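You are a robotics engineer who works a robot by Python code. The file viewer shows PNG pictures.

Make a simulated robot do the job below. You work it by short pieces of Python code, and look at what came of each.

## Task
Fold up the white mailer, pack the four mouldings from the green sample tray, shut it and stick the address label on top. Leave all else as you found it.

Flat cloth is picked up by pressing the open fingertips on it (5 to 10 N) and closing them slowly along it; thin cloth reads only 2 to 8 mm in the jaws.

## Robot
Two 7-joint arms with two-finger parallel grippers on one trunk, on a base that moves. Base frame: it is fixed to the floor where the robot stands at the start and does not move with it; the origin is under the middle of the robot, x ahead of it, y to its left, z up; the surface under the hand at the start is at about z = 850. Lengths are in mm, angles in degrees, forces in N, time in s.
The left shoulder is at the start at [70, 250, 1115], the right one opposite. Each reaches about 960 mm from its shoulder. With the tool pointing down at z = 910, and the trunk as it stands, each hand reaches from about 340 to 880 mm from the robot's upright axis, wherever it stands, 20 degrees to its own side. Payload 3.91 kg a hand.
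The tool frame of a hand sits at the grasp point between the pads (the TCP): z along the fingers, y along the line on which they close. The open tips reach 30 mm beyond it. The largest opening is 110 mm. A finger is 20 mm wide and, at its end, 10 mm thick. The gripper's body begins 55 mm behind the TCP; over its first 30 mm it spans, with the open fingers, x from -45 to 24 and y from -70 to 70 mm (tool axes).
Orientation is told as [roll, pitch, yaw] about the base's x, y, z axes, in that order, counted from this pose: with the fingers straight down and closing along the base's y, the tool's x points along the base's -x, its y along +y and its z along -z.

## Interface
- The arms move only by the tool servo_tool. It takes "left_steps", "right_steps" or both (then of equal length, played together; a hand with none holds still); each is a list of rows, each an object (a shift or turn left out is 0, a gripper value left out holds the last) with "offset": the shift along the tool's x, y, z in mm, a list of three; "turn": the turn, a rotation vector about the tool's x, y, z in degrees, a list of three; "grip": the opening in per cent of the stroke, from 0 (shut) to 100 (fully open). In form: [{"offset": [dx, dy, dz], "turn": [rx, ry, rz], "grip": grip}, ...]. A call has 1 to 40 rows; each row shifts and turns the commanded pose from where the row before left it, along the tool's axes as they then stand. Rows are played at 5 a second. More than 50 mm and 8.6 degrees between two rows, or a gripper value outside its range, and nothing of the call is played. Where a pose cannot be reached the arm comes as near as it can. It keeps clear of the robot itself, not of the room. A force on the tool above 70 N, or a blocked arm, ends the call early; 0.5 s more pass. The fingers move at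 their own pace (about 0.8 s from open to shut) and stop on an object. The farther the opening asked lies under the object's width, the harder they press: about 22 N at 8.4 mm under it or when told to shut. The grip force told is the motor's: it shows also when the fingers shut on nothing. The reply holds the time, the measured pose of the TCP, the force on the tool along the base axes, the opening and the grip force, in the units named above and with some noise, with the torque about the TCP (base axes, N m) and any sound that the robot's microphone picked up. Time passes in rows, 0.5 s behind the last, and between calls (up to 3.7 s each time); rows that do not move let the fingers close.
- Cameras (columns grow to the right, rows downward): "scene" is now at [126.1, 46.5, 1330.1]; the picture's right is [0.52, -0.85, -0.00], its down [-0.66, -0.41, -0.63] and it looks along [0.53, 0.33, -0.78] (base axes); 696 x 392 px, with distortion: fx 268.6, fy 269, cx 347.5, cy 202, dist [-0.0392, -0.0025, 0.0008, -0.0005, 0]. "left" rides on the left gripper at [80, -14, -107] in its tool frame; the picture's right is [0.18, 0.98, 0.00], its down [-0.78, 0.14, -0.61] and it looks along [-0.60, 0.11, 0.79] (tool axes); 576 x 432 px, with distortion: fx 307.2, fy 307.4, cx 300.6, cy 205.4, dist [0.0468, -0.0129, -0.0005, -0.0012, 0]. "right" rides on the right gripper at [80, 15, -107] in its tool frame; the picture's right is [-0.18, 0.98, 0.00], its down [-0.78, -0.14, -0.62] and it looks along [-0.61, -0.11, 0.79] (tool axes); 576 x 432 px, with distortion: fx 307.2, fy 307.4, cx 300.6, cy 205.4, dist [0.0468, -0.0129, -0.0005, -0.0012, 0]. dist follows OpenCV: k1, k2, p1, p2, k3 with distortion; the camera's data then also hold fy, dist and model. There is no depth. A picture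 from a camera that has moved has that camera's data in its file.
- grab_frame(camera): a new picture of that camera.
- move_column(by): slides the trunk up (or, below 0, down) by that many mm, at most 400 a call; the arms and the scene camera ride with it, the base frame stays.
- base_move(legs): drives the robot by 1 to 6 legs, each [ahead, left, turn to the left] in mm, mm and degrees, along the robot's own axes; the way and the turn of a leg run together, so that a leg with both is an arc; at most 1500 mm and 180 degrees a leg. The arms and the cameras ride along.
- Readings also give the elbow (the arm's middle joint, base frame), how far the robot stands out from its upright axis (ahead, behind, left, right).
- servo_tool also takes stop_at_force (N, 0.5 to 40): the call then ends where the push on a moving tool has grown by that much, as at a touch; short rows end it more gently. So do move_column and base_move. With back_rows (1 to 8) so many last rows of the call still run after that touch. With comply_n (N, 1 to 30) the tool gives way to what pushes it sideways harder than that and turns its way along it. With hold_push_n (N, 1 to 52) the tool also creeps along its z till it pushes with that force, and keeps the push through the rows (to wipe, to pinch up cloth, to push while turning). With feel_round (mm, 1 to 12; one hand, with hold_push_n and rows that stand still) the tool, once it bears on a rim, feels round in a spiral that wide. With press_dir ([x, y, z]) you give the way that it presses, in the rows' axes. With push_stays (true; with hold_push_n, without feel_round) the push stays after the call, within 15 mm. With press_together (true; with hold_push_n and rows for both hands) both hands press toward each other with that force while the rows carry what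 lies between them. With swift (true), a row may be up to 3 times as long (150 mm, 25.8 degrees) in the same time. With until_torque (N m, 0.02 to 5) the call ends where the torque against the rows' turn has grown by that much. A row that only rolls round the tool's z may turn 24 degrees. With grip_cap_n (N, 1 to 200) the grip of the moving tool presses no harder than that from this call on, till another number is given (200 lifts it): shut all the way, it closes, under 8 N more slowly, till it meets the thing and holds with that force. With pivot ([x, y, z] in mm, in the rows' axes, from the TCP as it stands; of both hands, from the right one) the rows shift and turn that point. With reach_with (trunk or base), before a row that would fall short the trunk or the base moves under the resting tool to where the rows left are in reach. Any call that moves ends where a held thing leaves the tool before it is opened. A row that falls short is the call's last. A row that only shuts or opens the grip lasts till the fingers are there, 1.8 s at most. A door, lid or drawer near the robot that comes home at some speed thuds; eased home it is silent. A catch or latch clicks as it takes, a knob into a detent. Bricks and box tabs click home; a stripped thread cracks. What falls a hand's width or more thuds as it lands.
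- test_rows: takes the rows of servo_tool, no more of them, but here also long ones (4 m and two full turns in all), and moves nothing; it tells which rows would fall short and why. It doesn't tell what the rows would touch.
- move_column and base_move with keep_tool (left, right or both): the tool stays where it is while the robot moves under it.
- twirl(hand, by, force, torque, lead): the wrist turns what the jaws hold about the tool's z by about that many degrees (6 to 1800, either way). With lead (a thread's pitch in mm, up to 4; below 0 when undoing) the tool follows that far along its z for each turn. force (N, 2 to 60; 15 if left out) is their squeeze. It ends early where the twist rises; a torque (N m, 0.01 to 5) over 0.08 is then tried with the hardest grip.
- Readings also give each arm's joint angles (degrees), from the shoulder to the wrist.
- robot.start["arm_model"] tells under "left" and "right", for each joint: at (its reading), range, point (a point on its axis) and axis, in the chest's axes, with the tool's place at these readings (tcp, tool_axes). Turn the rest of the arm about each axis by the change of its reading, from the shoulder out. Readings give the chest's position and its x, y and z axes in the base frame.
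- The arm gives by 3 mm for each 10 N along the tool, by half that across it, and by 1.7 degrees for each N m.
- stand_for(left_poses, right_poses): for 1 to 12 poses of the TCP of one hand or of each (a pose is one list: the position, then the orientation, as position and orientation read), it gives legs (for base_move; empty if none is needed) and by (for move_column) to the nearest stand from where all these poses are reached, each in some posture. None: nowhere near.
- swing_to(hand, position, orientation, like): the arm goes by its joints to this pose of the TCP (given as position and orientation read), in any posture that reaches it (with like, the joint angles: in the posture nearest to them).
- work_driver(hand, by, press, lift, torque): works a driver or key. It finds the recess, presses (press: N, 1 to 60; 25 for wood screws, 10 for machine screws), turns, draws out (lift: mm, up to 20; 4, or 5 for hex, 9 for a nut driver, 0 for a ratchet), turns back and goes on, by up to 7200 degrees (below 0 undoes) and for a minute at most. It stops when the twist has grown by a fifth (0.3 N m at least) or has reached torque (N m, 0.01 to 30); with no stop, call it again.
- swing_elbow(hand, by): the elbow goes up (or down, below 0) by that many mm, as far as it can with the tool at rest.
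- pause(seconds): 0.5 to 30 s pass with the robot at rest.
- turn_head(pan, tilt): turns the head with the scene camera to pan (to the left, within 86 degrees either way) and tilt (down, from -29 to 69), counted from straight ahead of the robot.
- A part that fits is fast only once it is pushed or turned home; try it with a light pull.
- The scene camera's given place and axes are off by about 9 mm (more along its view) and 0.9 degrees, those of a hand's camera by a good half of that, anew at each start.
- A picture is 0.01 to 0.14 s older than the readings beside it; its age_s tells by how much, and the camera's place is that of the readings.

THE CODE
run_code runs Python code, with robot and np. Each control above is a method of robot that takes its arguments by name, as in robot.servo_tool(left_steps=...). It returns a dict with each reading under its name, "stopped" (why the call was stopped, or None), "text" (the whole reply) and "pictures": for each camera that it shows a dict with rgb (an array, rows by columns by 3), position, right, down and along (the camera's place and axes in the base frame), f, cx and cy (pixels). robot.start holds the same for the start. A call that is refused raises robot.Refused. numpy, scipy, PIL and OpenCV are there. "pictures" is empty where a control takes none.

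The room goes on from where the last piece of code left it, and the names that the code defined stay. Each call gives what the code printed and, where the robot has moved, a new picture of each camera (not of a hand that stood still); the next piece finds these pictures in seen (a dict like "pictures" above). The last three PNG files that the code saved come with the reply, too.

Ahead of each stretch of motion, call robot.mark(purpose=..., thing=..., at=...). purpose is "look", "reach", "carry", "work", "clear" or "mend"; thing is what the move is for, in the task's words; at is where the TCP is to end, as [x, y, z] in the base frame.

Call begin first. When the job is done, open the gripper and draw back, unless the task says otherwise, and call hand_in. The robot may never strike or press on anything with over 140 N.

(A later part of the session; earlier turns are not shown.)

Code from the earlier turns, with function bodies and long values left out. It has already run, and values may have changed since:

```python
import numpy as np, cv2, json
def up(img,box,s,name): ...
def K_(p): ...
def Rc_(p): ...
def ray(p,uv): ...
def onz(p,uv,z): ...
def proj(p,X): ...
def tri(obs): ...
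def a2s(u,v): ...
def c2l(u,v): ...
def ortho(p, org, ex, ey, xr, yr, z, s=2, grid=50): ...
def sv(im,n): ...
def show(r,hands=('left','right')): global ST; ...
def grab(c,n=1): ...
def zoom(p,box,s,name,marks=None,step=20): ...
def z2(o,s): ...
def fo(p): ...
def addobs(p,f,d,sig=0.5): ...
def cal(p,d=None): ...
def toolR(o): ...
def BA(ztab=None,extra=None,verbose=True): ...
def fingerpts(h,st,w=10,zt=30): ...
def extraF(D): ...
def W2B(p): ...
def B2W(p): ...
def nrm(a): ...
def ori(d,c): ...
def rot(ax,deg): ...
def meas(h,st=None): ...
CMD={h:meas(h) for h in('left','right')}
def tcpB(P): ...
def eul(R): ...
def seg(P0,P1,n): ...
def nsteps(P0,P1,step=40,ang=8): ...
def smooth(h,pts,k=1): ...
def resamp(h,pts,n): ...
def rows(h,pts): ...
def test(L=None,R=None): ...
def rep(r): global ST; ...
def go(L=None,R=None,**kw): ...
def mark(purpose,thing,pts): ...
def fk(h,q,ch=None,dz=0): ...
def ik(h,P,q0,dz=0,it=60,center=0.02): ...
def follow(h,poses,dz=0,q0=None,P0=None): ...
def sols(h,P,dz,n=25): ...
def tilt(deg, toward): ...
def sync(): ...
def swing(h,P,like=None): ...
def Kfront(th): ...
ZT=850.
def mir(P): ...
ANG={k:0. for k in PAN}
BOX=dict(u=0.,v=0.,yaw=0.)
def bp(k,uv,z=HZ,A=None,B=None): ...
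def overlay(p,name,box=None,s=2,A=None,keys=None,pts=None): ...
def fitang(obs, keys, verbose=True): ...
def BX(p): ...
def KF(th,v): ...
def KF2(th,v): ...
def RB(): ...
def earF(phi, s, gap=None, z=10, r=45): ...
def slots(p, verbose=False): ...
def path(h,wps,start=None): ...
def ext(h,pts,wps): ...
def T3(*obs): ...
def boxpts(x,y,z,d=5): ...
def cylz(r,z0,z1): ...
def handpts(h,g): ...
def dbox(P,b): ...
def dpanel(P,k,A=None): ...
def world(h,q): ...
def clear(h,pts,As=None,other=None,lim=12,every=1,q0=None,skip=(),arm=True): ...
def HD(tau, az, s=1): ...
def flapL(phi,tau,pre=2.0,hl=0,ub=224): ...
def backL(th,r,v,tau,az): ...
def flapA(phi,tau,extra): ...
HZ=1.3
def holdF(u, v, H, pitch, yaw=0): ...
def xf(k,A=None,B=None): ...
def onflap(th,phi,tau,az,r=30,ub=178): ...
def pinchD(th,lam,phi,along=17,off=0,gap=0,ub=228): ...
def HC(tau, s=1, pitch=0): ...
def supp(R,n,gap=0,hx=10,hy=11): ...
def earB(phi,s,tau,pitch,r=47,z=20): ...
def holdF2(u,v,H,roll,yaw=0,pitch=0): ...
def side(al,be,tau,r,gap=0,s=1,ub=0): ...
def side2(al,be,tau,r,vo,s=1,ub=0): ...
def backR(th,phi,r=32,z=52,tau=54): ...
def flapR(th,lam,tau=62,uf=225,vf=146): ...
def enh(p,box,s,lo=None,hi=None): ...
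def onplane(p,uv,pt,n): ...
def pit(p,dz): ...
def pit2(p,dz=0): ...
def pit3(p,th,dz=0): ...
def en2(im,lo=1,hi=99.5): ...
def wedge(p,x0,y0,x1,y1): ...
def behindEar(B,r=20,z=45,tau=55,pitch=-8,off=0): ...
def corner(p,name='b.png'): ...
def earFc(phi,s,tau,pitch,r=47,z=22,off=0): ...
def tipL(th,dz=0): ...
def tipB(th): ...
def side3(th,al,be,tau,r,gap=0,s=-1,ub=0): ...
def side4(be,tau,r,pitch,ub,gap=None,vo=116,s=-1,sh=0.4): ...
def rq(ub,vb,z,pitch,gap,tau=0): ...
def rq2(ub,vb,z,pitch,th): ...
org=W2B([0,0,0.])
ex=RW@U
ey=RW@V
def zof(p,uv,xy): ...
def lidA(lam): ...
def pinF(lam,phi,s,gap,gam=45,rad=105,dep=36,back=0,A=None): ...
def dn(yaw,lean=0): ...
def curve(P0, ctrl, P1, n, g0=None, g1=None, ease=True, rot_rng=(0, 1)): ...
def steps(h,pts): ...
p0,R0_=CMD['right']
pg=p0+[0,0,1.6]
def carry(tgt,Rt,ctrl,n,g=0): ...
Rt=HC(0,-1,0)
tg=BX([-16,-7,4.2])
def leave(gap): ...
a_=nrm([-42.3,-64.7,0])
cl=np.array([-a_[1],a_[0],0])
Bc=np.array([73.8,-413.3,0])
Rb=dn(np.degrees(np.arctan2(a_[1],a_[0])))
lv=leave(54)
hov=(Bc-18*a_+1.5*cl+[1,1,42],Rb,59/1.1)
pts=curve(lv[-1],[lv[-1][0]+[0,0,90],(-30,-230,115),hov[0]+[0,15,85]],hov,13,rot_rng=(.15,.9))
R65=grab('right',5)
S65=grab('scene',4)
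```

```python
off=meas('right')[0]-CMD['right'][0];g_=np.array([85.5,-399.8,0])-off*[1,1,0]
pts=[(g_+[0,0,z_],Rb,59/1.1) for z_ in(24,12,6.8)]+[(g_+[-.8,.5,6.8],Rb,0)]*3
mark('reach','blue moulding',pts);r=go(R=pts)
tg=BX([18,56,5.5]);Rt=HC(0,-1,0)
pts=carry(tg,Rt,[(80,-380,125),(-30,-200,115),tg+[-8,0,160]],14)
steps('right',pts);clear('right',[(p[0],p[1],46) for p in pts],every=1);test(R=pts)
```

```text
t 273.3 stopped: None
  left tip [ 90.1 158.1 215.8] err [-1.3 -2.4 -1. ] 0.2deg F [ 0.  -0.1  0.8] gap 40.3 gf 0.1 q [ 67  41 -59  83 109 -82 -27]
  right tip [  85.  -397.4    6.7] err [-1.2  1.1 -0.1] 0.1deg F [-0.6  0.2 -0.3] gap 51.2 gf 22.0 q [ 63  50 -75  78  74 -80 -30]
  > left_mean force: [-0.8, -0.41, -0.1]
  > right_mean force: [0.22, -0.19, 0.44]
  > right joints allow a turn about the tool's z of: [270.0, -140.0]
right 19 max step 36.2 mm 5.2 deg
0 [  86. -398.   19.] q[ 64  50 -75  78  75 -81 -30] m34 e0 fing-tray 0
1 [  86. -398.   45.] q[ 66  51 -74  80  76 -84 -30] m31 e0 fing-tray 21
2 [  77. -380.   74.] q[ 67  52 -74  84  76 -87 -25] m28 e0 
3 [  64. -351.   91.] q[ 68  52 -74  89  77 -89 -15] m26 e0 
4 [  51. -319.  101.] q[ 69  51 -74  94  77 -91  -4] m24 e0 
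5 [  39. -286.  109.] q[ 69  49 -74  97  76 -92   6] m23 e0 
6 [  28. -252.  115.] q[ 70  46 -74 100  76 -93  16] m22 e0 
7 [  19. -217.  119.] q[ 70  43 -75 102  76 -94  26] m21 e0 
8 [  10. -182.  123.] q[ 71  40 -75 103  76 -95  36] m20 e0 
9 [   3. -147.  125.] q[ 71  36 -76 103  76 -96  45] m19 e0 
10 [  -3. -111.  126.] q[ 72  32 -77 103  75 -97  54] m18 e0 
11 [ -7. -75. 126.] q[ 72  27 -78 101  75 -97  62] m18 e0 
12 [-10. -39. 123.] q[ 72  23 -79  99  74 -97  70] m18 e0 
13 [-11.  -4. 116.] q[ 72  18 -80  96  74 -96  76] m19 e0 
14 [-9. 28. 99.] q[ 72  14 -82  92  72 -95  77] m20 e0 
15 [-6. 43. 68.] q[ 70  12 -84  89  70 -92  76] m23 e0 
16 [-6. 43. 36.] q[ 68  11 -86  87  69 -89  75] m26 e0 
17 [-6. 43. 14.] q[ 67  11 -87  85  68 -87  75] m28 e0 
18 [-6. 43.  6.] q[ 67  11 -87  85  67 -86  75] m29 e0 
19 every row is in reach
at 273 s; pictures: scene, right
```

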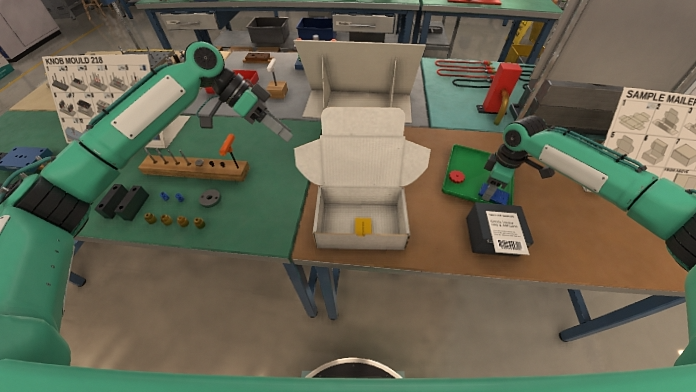

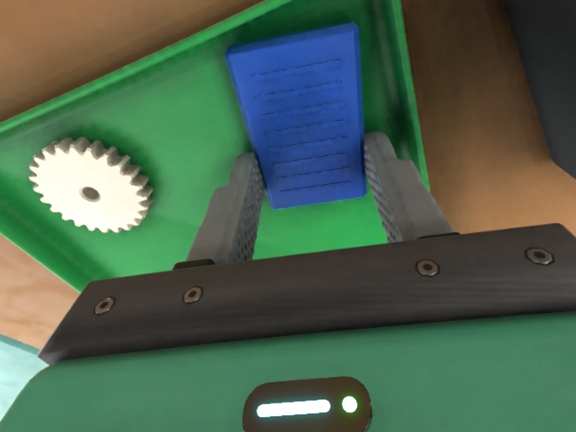

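```python
tg=BX([23,58.5,6.2])
pts=carry(tg,Rt,[(80,-380,120),(-30,-200,110),tg+[-8,0,150]],13)
steps('right',pts)
mark('carry','blue moulding',pts);r=go(R=pts)
R66=grab('right',3);zoom(R66,(100,0,576,260),2,'a.png')
```

```text
right 18 max step 38.6 mm 5.6 deg
t 278.0 stopped: None
  left tip [ 89.9 159.6 215.8] err [-1.6 -0.9 -1. ] 0.1deg F [-0.6  0.2 -0.6] gap 40.3 gf 0.3 q [ 67  41 -59  83 109 -82 -27]
  right tip [-2.4 43.6  5.9] err [-1.2 -1.5 -0.3] 0.3deg F [-0.6 -0.4  0.6] gap 51.2 gf 22.3 q [ 62  11 -81  85  62 -91  72]
  > right joints allow a turn about the tool's z of: [130.0, -250.0]
at 278 s; pictures: scene, right, a.png
```

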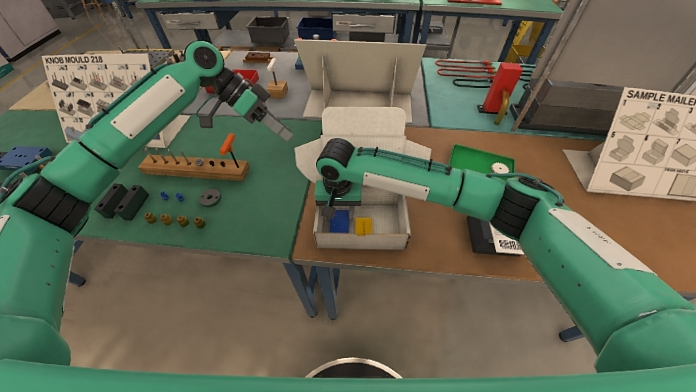

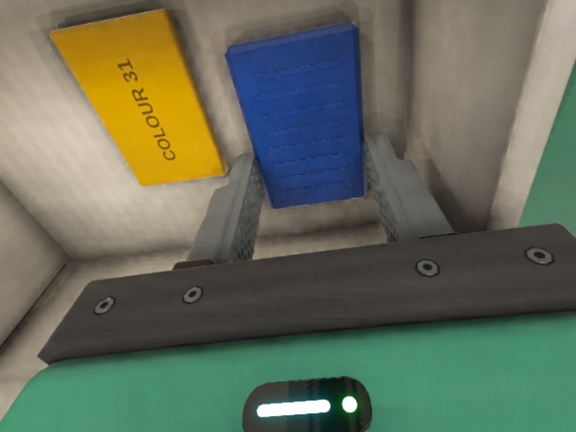

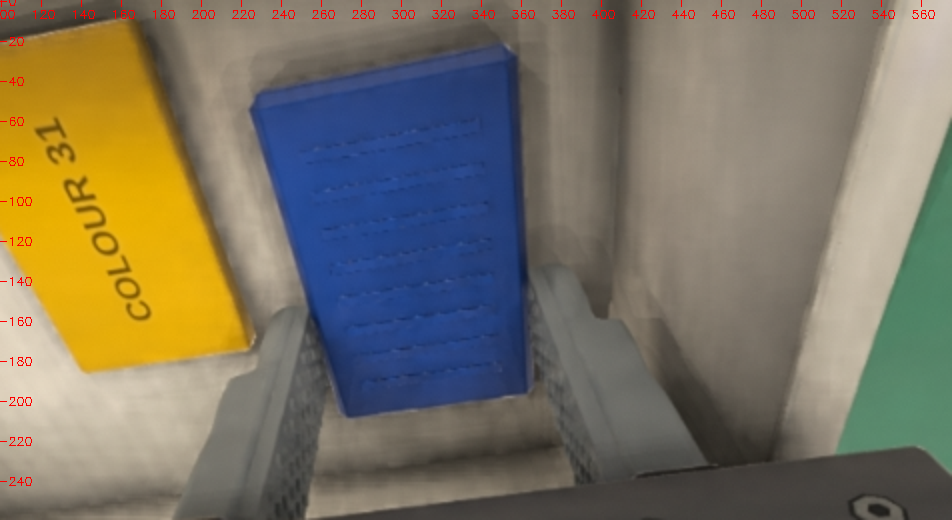

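```python
lv=leave(57.5);lv[0]=(lv[0][0]+[0,0.5,-1],*lv[0][1:])
Rw=dn(-112);Wc=np.array([175.3+1.1,-464.9+0.8,0]);gw=68/1.1
hov=(Wc+[0,0,45],Rw,gw)
pts=curve(lv[-1],[lv[-1][0]+[-8,0,95],(-30,-260,115),hov[0]+[0,10,85]],hov,16,rot_rng=(.15,.9))+[(Wc+[0,0,z_],Rw,gw) for z_ in(24,12,7)]
steps('right',lv+pts);clear('right',pts,every=2);test(R=lv+pts)
mark('clear','blue moulding',lv);r=go(R=lv)
mark('reach','white moulding',pts);r=go(R=pts)
```

```text
right 23 max step 44.9 mm 5.8 deg
0 [ -5.  20. 102.] q[ 68  14 -77  92  69 -98  75] m17 e0 
2 [  1. -66. 122.] q[ 70  26 -76  99  73 -98  67] m17 e0 
4 [  18. -149.  125.] q[ 72  36 -76 100  76 -95  48] m20 e0 
6 [  41. -225.  123.] q[ 73  43 -77  97  78 -93  27] m22 e0 
8 [  70. -294.  118.] q[ 74  47 -78  91  79 -90   5] m25 e0 
10 [ 102. -355.  109.] q[ 75  48 -79  81  80 -88 -17] m27 e0 
12 [ 136. -410.   95.] q[ 75  47 -80  69  81 -86 -39] m29 e0 
14 [ 169. -453.   70.] q[ 75  42 -80  54  81 -83 -57] m32 e0 
16 [ 176. -464.   24.] q[ 72  39 -80  46  81 -79 -62] m36 e0 fing-tray 0
18 [ 176. -464.    7.] q[ 71  38 -80  44  81 -77 -63] m38 e0 fing-tray 0
23 every row is in reach
t 279.2 stopped: None
  left tip [ 89.8 159.7 215.8] err [-1.6 -0.8 -1. ] 0.1deg F [ 0.5 -0.1 -0.7] gap 40.3 gf 0.1 q [ 67  41 -59  83 109 -82 -27]
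  right tip [-1.7 42.9 66.5] err [-0.6 -2.2  0.3] 0.3deg F [ 0.2  0.2 -1.4] gap 57.9 gf 0.1 q [ 66  11 -78  89  66 -96  74]
  > right joints allow a turn about the tool's z of: [110.0, -250.0]
t 284.0 stopped: None
  left tip [ 89.9 159.5 215.9] err [-1.5 -1.  -0.9] 0.2deg F [-0.  -0.1  1.2] gap 40.3 gf 0.0 q [ 67  41 -59  83 109 -82 -27]
  right tip [ 173.8 -465.1    7.7] err [-2.6 -1.   0.7] 0.3deg F [-0.3 -0.7  0. ] gap 67.9 gf 0.2 q [ 68  39 -74  47  76 -79 -62]
  > right joints allow a turn about the tool's z of: [240.0, -110.0]
at 284 s; pictures: scene, right
```

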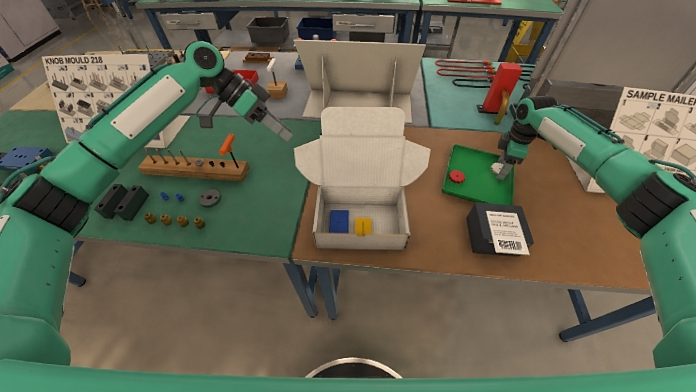

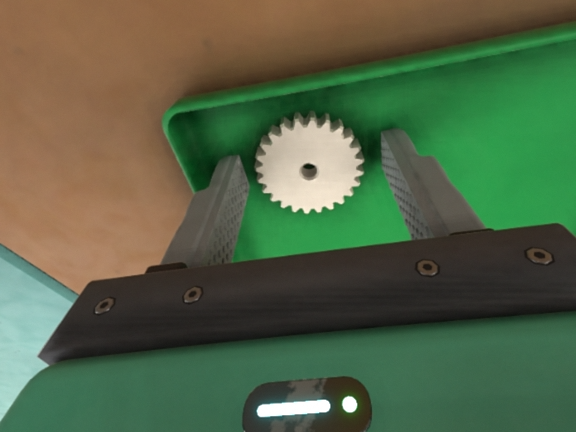

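```python
p0,R0_=CMD['right'];pg=p0+[2,-0.5,-1]
pts=[(pg,R0_,60/1.1),(pg,R0_,0),(pg,R0_,0)]
mark('reach','white moulding',pts);r=go(R=pts);zg=meas('right')[0][2]
assert 48<r['right_finger_gap']<58
Rt=dn(-104);tg=BX([-19,-63,zg-2.2+0.6])
pts=carry(tg,Rt,[(150,-440,115),(-40,-250,115),tg+[0,0,150]],13)
steps('right',pts);clear('right',[(p[0],p[1],55) for p in pts[8:]],every=1);test(R=pts)
mark('carry','white moulding',pts);r=go(R=pts)
R67=grab('right',3);zoom(R67,(100,0,576,260),2,'a.png')
```

```text
t 285.0 stopped: None
  left tip [ 89.7 159.6 216. ] err [-1.7 -0.9 -0.8] 0.2deg F [-0.3 -0.1  0.2] gap 40.3 gf 0.1 q [ 67  41 -59  83 109 -82 -27]
  right tip [ 177.2 -466.9    6. ] err [-1.2 -2.3  0. ] 0.1deg F [-1.3  0.   1.1] gap 51.0 gf 21.4 q [ 68  38 -74  45  76 -79 -62]
  > left_mean force: [-0.37, 0.35, 0.07]
  > right_mean force: [-0.17, -0.19, 0.26]
  > right joints allow a turn about the tool's z of: [240.0, -110.0]
right 18 max step 38.4 mm 0.8 deg
0 [  24. -265.  117.] q[ 70  48 -74 100  77 -93 -23] m22 e0 
1 [   6. -232.  119.] q[ 70  46 -75 104  77 -94 -18] m21 e0 
2 [ -10. -197.  121.] q[ 70  44 -76 107  77 -94 -14] m21 e0 
3 [ -24. -161.  120.] q[ 71  40 -77 109  76 -95  -9] m20 e0 
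4 [ -36. -125.  115.] q[ 71  36 -79 109  75 -95  -5] m20 e0 
5 [-44. -91. 100.] q[ 70  32 -81 108  74 -94  -2] m21 e0 
6 [-46. -76.  66.] q[ 68  29 -83 106  71 -91  -1] m24 e0 
7 [-46. -76.  34.] q[ 66  29 -85 104  68 -89  -2] m26 e0 
8 [-46. -76.  13.] q[ 65  29 -86 103  67 -87  -3] m28 e0 
9 [-46. -76.   4.] q[ 64  29 -87 102  66 -86  -3] m29 e0 
18 every row is in reach
t 288.9 stopped: None
  left tip [ 90.9 159.6 217.1] err [-0.5 -0.9  0.3] 0.2deg F [-0.2  0.1  0.4] gap 40.3 gf 0.0 q [ 67  41 -59  83 109 -82 -27]
  right tip [-46.  -76.6   5.9] err [-0.5 -1.   1.5] 0.3deg F [1.9 0.3 3.8] gap 51.0 gf 21.2 q [ 62  29 -84 103  64 -88  -3]
  > right joints allow a turn about the tool's z of: [200.0, -170.0]
at 289 s; pictures: scene, right, a.png
```

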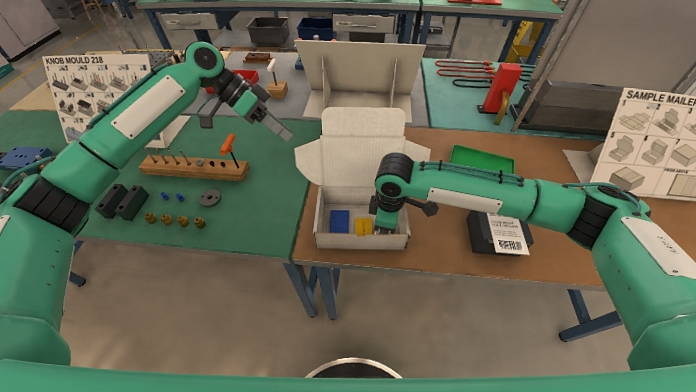

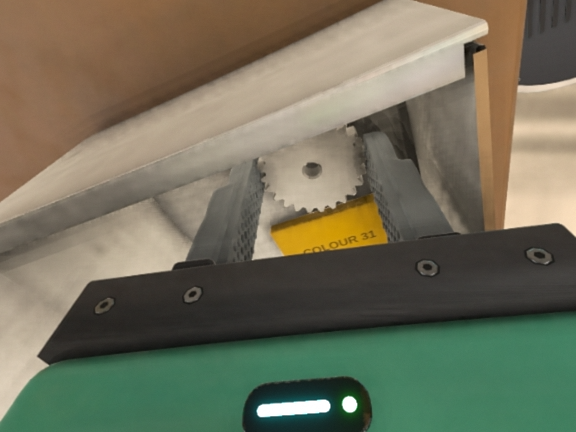

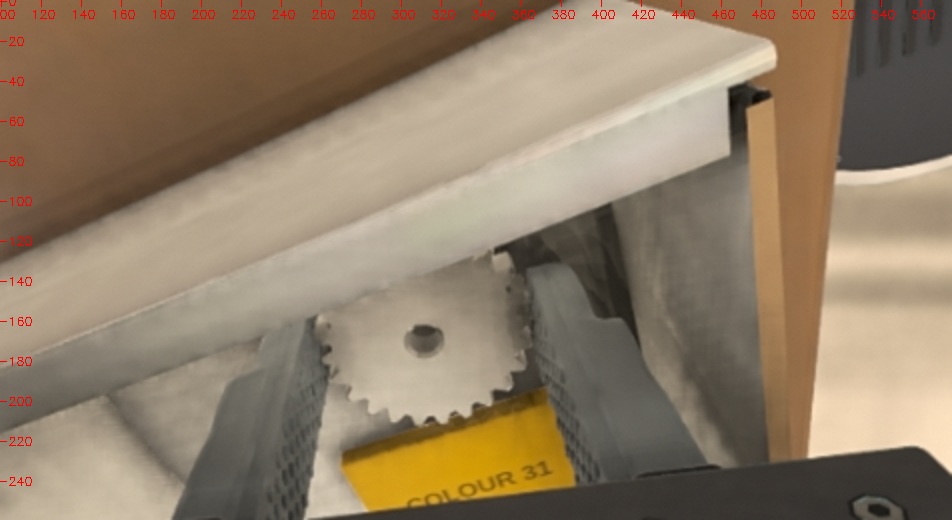

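```python
lv=leave(58);lv[0]=(lv[0][0]+[0,0,1],*lv[0][1:])
Rr_=dn(-135,10);Rc0=np.array([143.5+1.3,-320+1.2,0])+2*Rr_[:,2]*[1,1,0];gr_=62/1.1
hov=(Rc0+[0,0,8]-38*Rr_[:,2],Rr_,gr_)
pts=curve(lv[-1],[lv[-1][0]+[0,0,85],(-20,-270,115),hov[0]+[-5,-5,70]],hov,12,rot_rng=(.15,.9))+[(Rc0+[0,0,8]-k*Rr_[:,2],Rr_,gr_) for k in(17,5,0)]
steps('right',lv+pts);clear('right',pts,every=1);test(R=lv+pts)
tgR=BX([41,-56,7]);clear('right',[(tgR+[-6,0,z_],HC(0,-1,10),52) for z_ in(90,60)]+[(tgR,HC(0,-1,10),52)],arm=False)
```

```text
right 19 max step 37.0 mm 3.6 deg
0 [-42. -92.  97.] q[ 69  32 -80 108  73 -94  -2] m21 e0 
1 [ -33. -124.  112.] q[ 71  36 -79 109  75 -94  -5] m21 e0 
2 [ -20. -157.  117.] q[ 71  40 -78 108  76 -93  -6] m22 e0 
3 [  -4. -188.  119.] q[ 71  44 -77 107  76 -91  -8] m24 e0 
4 [  13. -216.  117.] q[ 71  46 -77 104  77 -89  -9] m26 e0 
5 [  32. -242.  114.] q[ 70  48 -76 101  77 -87 -11] m28 e0 
6 [  52. -265.  110.] q[ 70  49 -75  97  78 -85 -12] m30 e0 
7 [  73. -284.  103.] q[ 70  49 -75  93  78 -83 -13] m32 e0 
8 [  94. -301.   95.] q[ 69  48 -75  88  78 -81 -14] m34 e0 
9 [ 114. -314.   84.] q[ 69  47 -74  83  78 -79 -14] m36 e0 
10 [ 132. -322.   68.] q[ 68  46 -74  79  78 -77 -15] m38 e0 
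11 [ 140. -323.   45.] q[ 67  44 -75  75  77 -75 -16] m40 e0 fing-tray 20
12 [ 143. -321.   25.] q[ 65  43 -75  73  77 -73 -17] m42 e0 fing-tray 0
13 [ 144. -319.   13.] q[ 65  42 -76  72  76 -72 -17] m43 e0 fing-tray 0
14 [ 145. -319.    8.] q[ 64  42 -76  72  76 -72 -18] m43 e0 fing-tray 0
19 every row is in reach
0 [  9. -70.  97.]  
1 [  9. -70.  67.]  
2 [ 15. -70.   7.]  body-OR 9, body-SR 9, body-IR 9
at 289 s; pictures: scene
```

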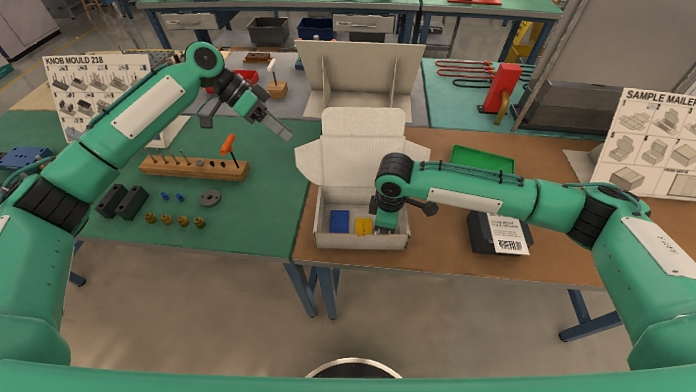

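```python
mark('clear','white moulding',lv);r=go(R=lv)
mark('reach','red moulding',pts);r=go(R=pts)
R68=grab('right',3)
```

```text
t 290.7 stopped: None
  left tip [ 91.1 159.3 217.1] err [-0.3 -1.2  0.3] 0.2deg F [-0.2  0.1  0.7] gap 40.3 gf 0.1 q [ 67  41 -59  83 109 -82 -27]
  right tip [-46.4 -75.   63.4] err [-0.8  0.6 -1. ] 0.2deg F [-0.4  0.3 -0.1] gap 58.0 gf 0.1 q [ 66  30 -81 107  69 -93  -2]
  > right joints allow a turn about the tool's z of: [180.0, -170.0]
t 294.2 stopped: None
  left tip [ 90.3 158.4 215.6] err [-1.1 -2.1 -1.2] 0.1deg F [-0.1 -0.6 -0.3] gap 40.3 gf 0.1 q [ 67  41 -59  83 109 -82 -28]
  right tip [ 143.  -321.     7.4] err [-2.1 -2.4 -0.6] 0.2deg F [ 0.6  0.  -0.3] gap 62.2 gf 0.0 q [ 62  42 -71  73  73 -74 -18]
  > right joints allow a turn about the tool's z of: [190.0, -150.0]
at 294 s; pictures: scene, right
```

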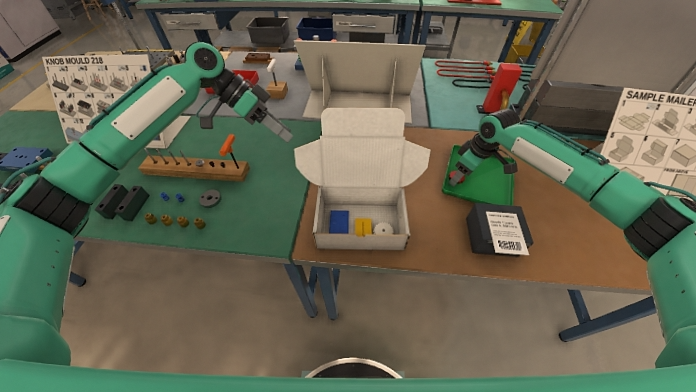

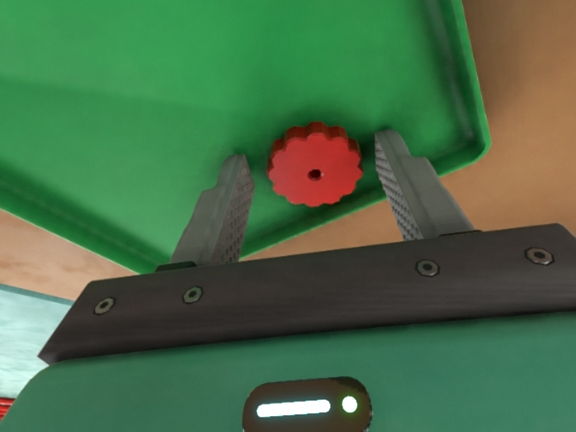

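```python
p0,R0_=CMD['right']
pts=[(p0,R0_,52/1.1),(p0,R0_,0),(p0,R0_,0)]
mark('reach','red moulding',pts);r=go(R=pts);zg=meas('right')[0][2]
assert 40<r['right_finger_gap']<54
Rt=HC(0,-1,10);tg=BX([40,-56,zg-0.8])
pts=carry(tg,Rt,[(120,-320,115),(-10,-240,115),tg+[-14,0,145]],11)
for i,dz in((-4,-6),(-3,-3),(-2,-1)): pts[i]=(pts[i][0]+[dz,0,0],*pts[i][1:])
steps('right',pts);clear('right',[(p[0],p[1],46) for p in pts[4:]],every=1);test(R=pts)
mark('carry','red moulding',pts);r=go(R=pts)
R69=grab('right',3);zoom(R69,(100,0,576,260),2,'a.png')
```

```text
t 295.7 stopped: None
  left tip [ 90.3 158.2 215.6] err [-1.1 -2.3 -1.2] 0.1deg F [-0.8  0.2  0.1] gap 40.3 gf 0.1 q [ 67  41 -59  83 109 -82 -28]
  right tip [ 143.9 -319.5    7.1] err [-1.2 -1.  -0.9] 0.2deg F [-0.5 -1.2  0.9] gap 46.4 gf 22.3 q [ 62  42 -71  73  73 -74 -18]
  > left_mean force: [0.18, 0.15, -0.14]
  > right_mean force: [-0.07, 0.03, -0.15]
  > right joints allow a turn about the tool's z of: [190.0, -150.0]
right 16 max step 32.5 mm 5.2 deg
0 [  83. -279.  100.] q[ 65  48 -69  94  72 -83  10] m32 e0 
1 [  63. -255.  108.] q[ 65  48 -69  99  70 -85  21] m30 e0 
2 [  45. -229.  114.] q[ 65  46 -70 103  69 -87  31] m28 e0 
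3 [  31. -200.  118.] q[ 66  44 -71 106  67 -89  41] m26 e0 
4 [  19. -171.  120.] q[ 66  41 -71 108  65 -91  51] m24 e0 
5 [  11. -140.  119.] q[ 66  37 -73 108  64 -93  60] m22 e0 
6 [   7. -108.  113.] q[ 66  32 -74 107  62 -95  68] m20 e0 
7 [  8. -81.  97.] q[ 66  28 -76 105  60 -94  72] m21 e0 
8 [  8. -70.  68.] q[ 64  27 -78 103  58 -92  72] m23 e0 
9 [ 11. -70.  36.] q[ 62  27 -80 100  56 -89  72] m26 e0 
10 [ 13. -70.  15.] q[ 61  26 -81  99  54 -87  71] m28 e0 
11 [ 14. -70.   6.] q[ 61  26 -81  98  54 -86  71] m29 e0 body-OR 8, body-SR 8, body-IR 8
16 every row is in reach
t 299.3 stopped: None
  left tip [ 90.4 159.2 216.3] err [-1.  -1.4 -0.5] 0.1deg F [ 0.  -0.1 -0.2] gap 40.3 gf 0.0 q [ 67  41 -59  83 109 -82 -27]
  right tip [ 12.  -68.8   6.4] err [-1.6  1.   0.2] 0.4deg F [0.3 1.  0.4] gap 46.4 gf 21.8 q [ 59  27 -78  99  52 -88  70]
  > right joints allow a turn about the tool's z of: [150.0, -260.0]
at 299 s; pictures: scene, right, a.png
```

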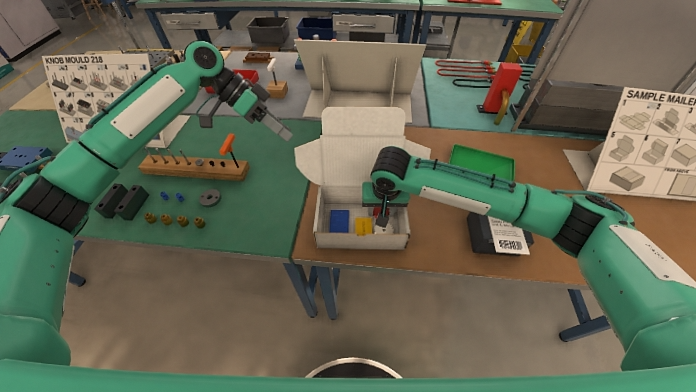

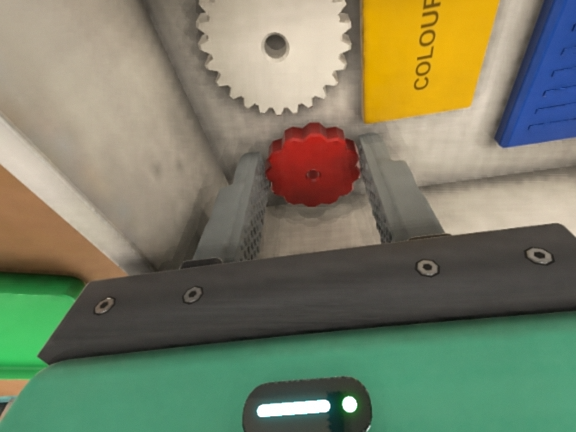

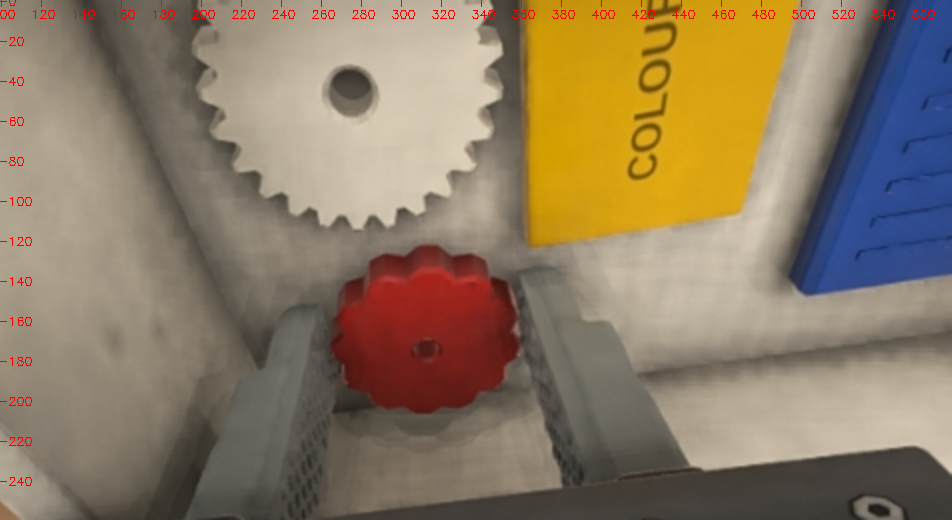

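```python
L69=grab('left',6);S69=grab('scene',6)
overlay(L69,'a.png',(130,0,430,250),4)
def pinT(lam,phi,gap,gam=55,dep=40,vp=-66,back=0,s=-1,A=None):
    A=dict(A or lidA(lam));A['tuck']=phi;Rk,t=xf('tuck',A);et=Rk[:,0];ev=s*Rk[:,1]
    g_=np.radians(gam);d=-(np.cos(g_)*et+np.sin(g_)*ev);x=-np.sin(g_)*et+np.cos(g_)*ev
    return (bp('tuck',(286.5+dep,vp),HZ,A)-back*d,ori(d,x),gap/1.1)
lam=ANG['B']+ANG['lid'];print(lam)
lv=leave(54);lv=[(p[0]+[-k,0,0],p[1],p[2]) for p,k in zip(lv,(0,0.5,4,9))]
for gam in(45,60):
    pre_=pinT(lam,0,40,gam,back=60)
    pts=curve(lv[-1],[lv[-1][0]+[-15,0,90],(20,-190,260)],pre_,17,rot_rng=(.1,1))
    fold=[pinT(lam,0,40,gam,back=25),pinT(lam,0,0,gam)]+[pinT(lam,ph,0,gam) for ph in np.linspace(8,108,14)]
    steps('right',lv+pts+fold)
    q=clear('right',pts,every=4);clear('right',fold,As=[{}]*2+[dict(tuck=ph) for ph in np.linspace(8,108,14)],every=3,q0=q,skip=('tuck',));test(R=lv+pts+fold)
```

```text
67.5
right 37 max step 35.0 mm 8.0 deg
0 [  2. -72.  88.] q[ 64  27 -75 105  59 -95  72] m20 e0 
4 [   7. -101.  163.] q[ 68  37 -69 110  71 -87  52] m28 e0 
8 [  34. -134.  222.] q[ 69  44 -62 104  88 -81  20] m34 e0 
12 [  82. -143.  264.] q[ 71  40 -57  87 104 -85 -13] m30 e0 
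16 [ 132. -125.  282.] q[ 74  27 -55  62 113 -97 -43] m18 e0 
0 [ 123. -100.  259.] q[ 72  27 -56  65 112 -93 -42] m22 e0 
3 [106. -82. 245.] q[ 68  32 -56  80 104 -81 -44] m34 e0 
6 [ 90. -81. 244.] q[ 63  39 -55  98  91 -66 -48] m46 e0 
9 [ 76. -81. 237.] q[ 56  45 -55 111  72 -49 -50] m33 e0 
12 [ 66. -81. 224.] q[ 45  47 -54 118  46 -33 -51] m26 e0 
15 [ 61. -81. 209.] q[ 30  44 -48 116  21 -16 -56] m28 e0 
37 every row is in reach
right 37 max step 35.0 mm 8.0 deg
0 [  2. -72.  87.] q[ 64  27 -75 105  59 -95  72] m20 e0 
4 [   7. -100.  160.] q[ 67  39 -69 112  69 -84  54] m31 e0 
8 [  31. -134.  217.] q[ 65  47 -60 108  87 -73  22] m36 e0 
12 [  76. -149.  256.] q[ 63  44 -52  92 107 -75 -14] m40 e0 
16 [ 127. -134.  270.] q[ 65  32 -47  67 119 -88 -45] m27 e0 
0 [ 121. -104.  254.] q[ 63  30 -48  69 117 -85 -44] m30 e0 
3 [106. -82. 245.] q[ 59  33 -47  81 110 -75 -50] m40 e0 
6 [ 90. -81. 244.] q[ 53  37 -44  94 101 -63 -62] m50 e0 
9 [ 76. -81. 237.] q[ 45  41 -42 104  92 -49 -75] m40 e0 
12 [ 66. -81. 224.] q[ 36  42 -40 109  87 -36 -96] m35 e0 
15 [ 61. -81. 209.] q[  26   38  -35  108   97  -26 -134] m36 e0 
37 every row is in reach
at 299 s; pictures: scene, a.png
```

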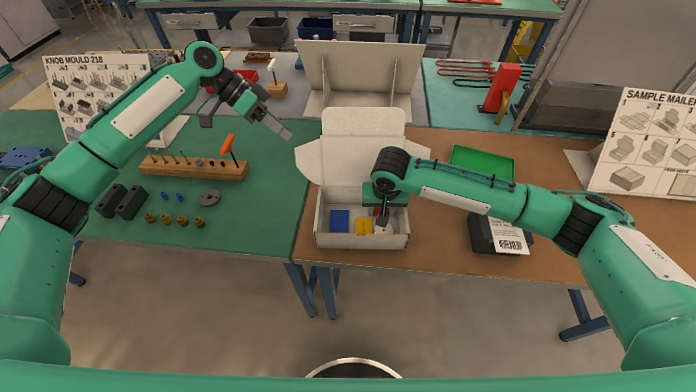

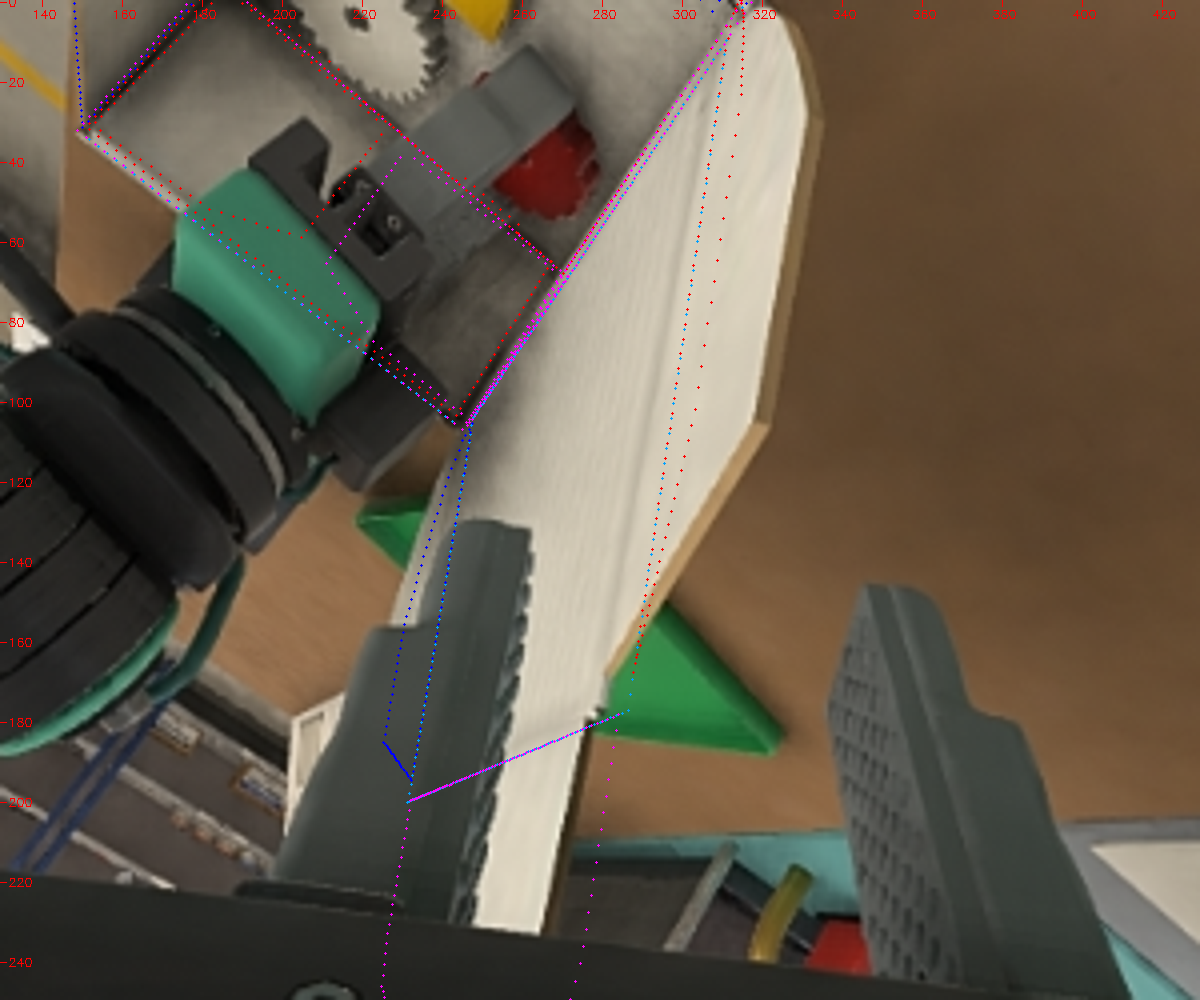

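```python
z4=z2((130,0),4)
obs=[(L69,'dL',(257,168.5),z4(762,428)),(L69,'dL',(209,168.5),z4(815,120)),(L69,'lid',(286.5,103),z4(598,714)),(L69,'dL',(279,103),z4(610,672))]
fitang(obs,['lid','dL']);lam=ANG['B']+ANG['lid']
GT=57;pre_=pinT(lam,0,40,GT,back=62)
pts=curve(lv[-1],[lv[-1][0]+[-15,0,90],(20,-190,260)],pre_,17,rot_rng=(.1,1))
steps('right',lv+pts);clear('right',lv[2:]+pts,every=3)
mark('clear','red moulding',lv);r=go(R=lv)
mark('reach','tuck flap of the mailer',[pinT(lam,0,0,GT)]);r=go(R=pts)
R70=grab('right',5);S70=grab('scene',6)
overlay(R70,'a.png',(100,0,500,260),3);overlay(S70,'b.png',(280,95,480,275),6)
```

```text
{'lid': -18.5, 'dL': 4.9} [ 0.6 -1.6  0.7 -1.5  1.3 -2.5  0.1 -1.5]
right 21 max step 32.4 mm 6.1 deg
0 [ 10. -70.  34.] q[ 61  27 -78 101  55 -90  71] m25 e0 
3 [  1. -77. 107.] q[ 66  29 -75 107  61 -94  72] m21 e0 
6 [   6. -100.  160.] q[ 68  39 -70 112  69 -84  54] m31 e0 
9 [  22. -126.  204.] q[ 67  46 -63 111  82 -75  30] m33 e0 
12 [  49. -145.  241.] q[ 66  48 -57 102  97 -72   3] m42 e0 
15 [  85. -148.  266.] q[ 65  42 -52  88 110 -78 -22] m37 e0 
18 [ 121. -134.  277.] q[ 67  33 -49  69 118 -88 -45] m27 e0 
t 300.8 stopped: None
  left tip [ 90.5 159.  216.1] err [-0.9 -1.5 -0.7] 0.1deg F [ 0.  -0.1 -0.9] gap 40.3 gf 0.0 q [ 67  41 -59  83 109 -82 -27]
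  right tip [  2.2 -71.5  65.6] err [-2.4 -1.7 -0.7] 0.3deg F [ 0.1 -1.5 -0.4] gap 54.5 gf 0.0 q [ 62  28 -75 105  56 -94  72]
  > right joints allow a turn about the tool's z of: [120.0, -250.0]
t 305.3 stopped: None
  left tip [ 90.5 158.5 216.1] err [-0.9 -2.  -0.7] 0.2deg F [0.6 0.6 0.3] gap 40.3 gf 0.1 q [ 67  41 -59  83 109 -82 -27]
  right tip [ 120.2 -133.1  275.5] err [-0.9  0.7 -1. ] 0.2deg F [-0.4 -0.3 -0.9] gap 40.2 gf 0.0 q [ 65  32 -46  71 115 -89 -44]
  > right joints allow a turn about the tool's z of: [230.0, -130.0]
at 305 s; pictures: scene, right, a.png, b.png
```

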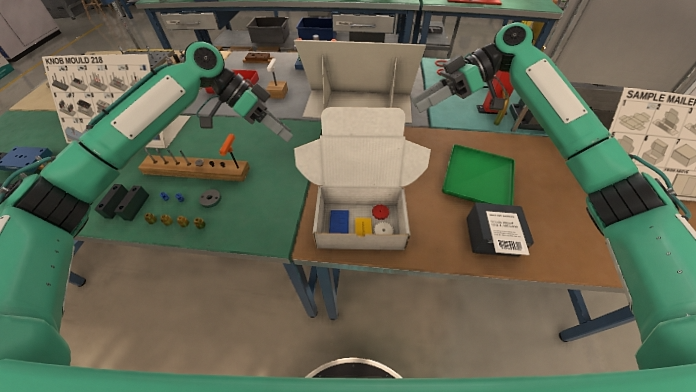

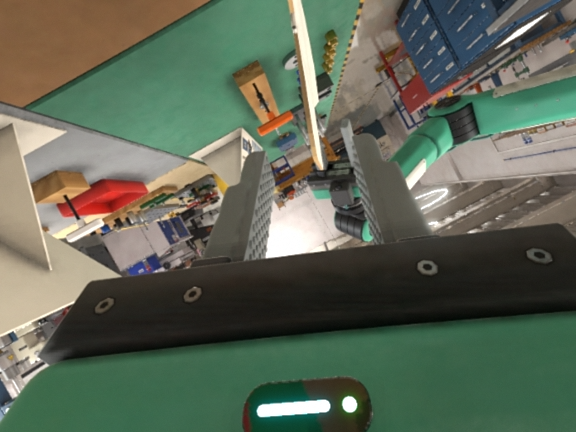

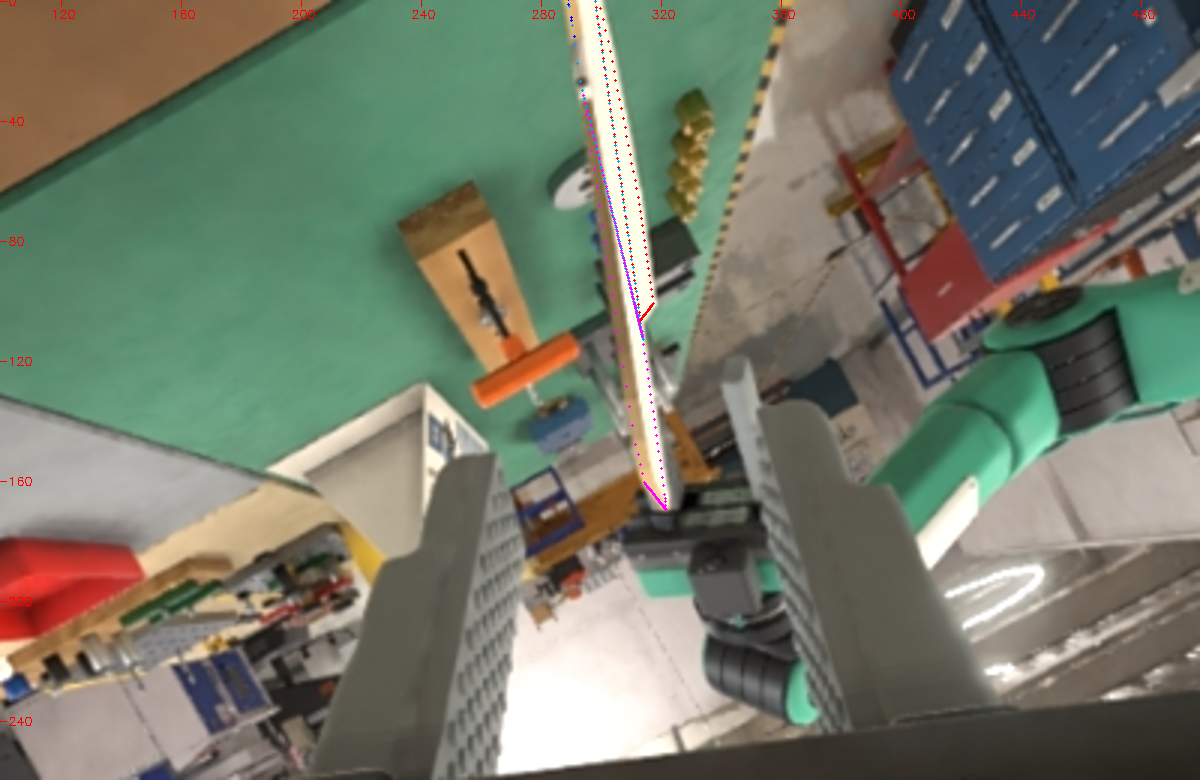

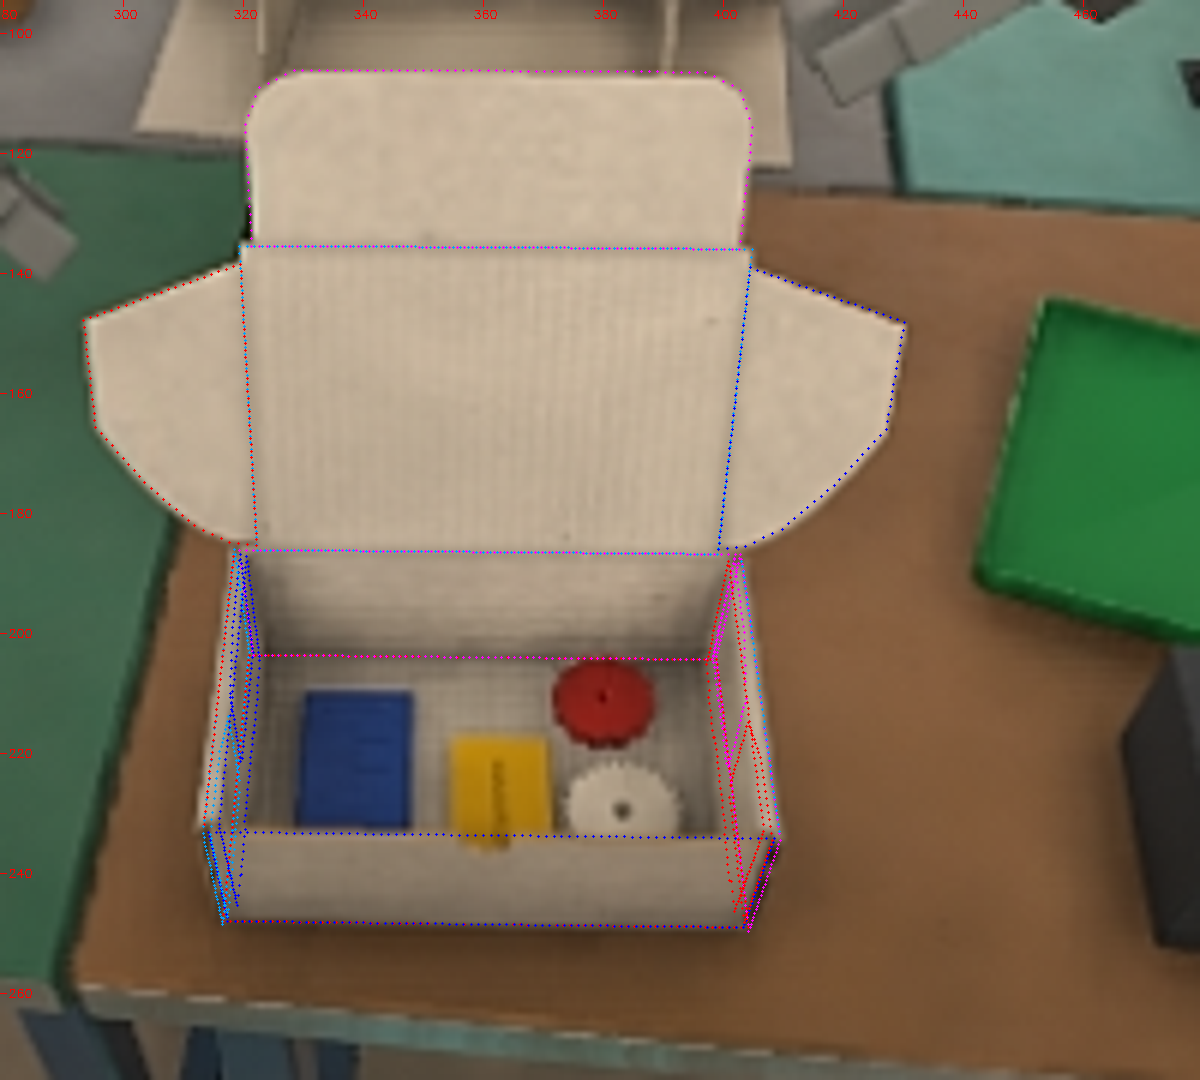

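```python
offR=np.array([-0.9,0,-1.0])
def sh(P,o): return (P[0]-o,P[1],P[2])
ap=[sh(pinT(lam,0,g,GT,back=b),offR) for g,b in((40,42),(30,20),(22,5),(12,0),(0,0),(0,0))]
fold=[sh(pinT(lam,ph,0,GT),offR) for ph in np.r_[np.linspace(6,102,13),108,108]]
steps('right',ap+fold)
mark('reach','tuck flap of the mailer',ap);r=go(R=ap)
assert r['right_finger_gap']<4
mark('work','tuck flap of the mailer',fold);r=go(R=fold);print(r['right_wrist_torque'])
S71=grab('scene',6);L71=grab('left',4);ANG['tuck']=108
overlay(S71,'b.png',(280,95,480,275),6);overlay(L71,'a.png',(130,0,430,250),4)
```

```text
right 21 max step 22.0 mm 8.0 deg
t 307.7 stopped: None
  left tip [ 90.5 158.7 216.2] err [-0.9 -1.8 -0.6] 0.2deg F [-0.8  0.4 -0.3] gap 40.3 gf 0.1 q [ 67  41 -59  83 109 -82 -27]
  right tip [110.6 -81.  244.9] err [-0.7  0.7 -1. ] 0.5deg F [ 0.1  0.2 -0.3] gap 2.2 gf 21.9 q [ 62  30 -48  74 113 -84 -42]
  > left_mean force: [-0.03, -0.12, 0.0]
  > right_mean force: [-0.19, 0.6, 0.22]
  > right joints allow a turn about the tool's z of: [240.0, -130.0]
t 311.1 stopped: None
  left tip [ 90.4 158.8 216.2] err [-1.  -1.7 -0.6] 0.2deg F [-0.7 -0.6 -0.4] gap 40.3 gf 0.1 q [ 67  41 -59  83 109 -82 -27]
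  right tip [ 57.7 -80.9 212.6] err [ 0.4 -0.3  2.5] 0.8deg F [1.7 0.4 4.5] gap 2.2 gf 21.3 q [  28   43  -41  111   94  -17 -130]
  > right joints allow a turn about the tool's z of: [360.0, -40.0]
[0.05, -0.13, 0.16]
at 311 s; pictures: scene, right, b.png, a.png
```

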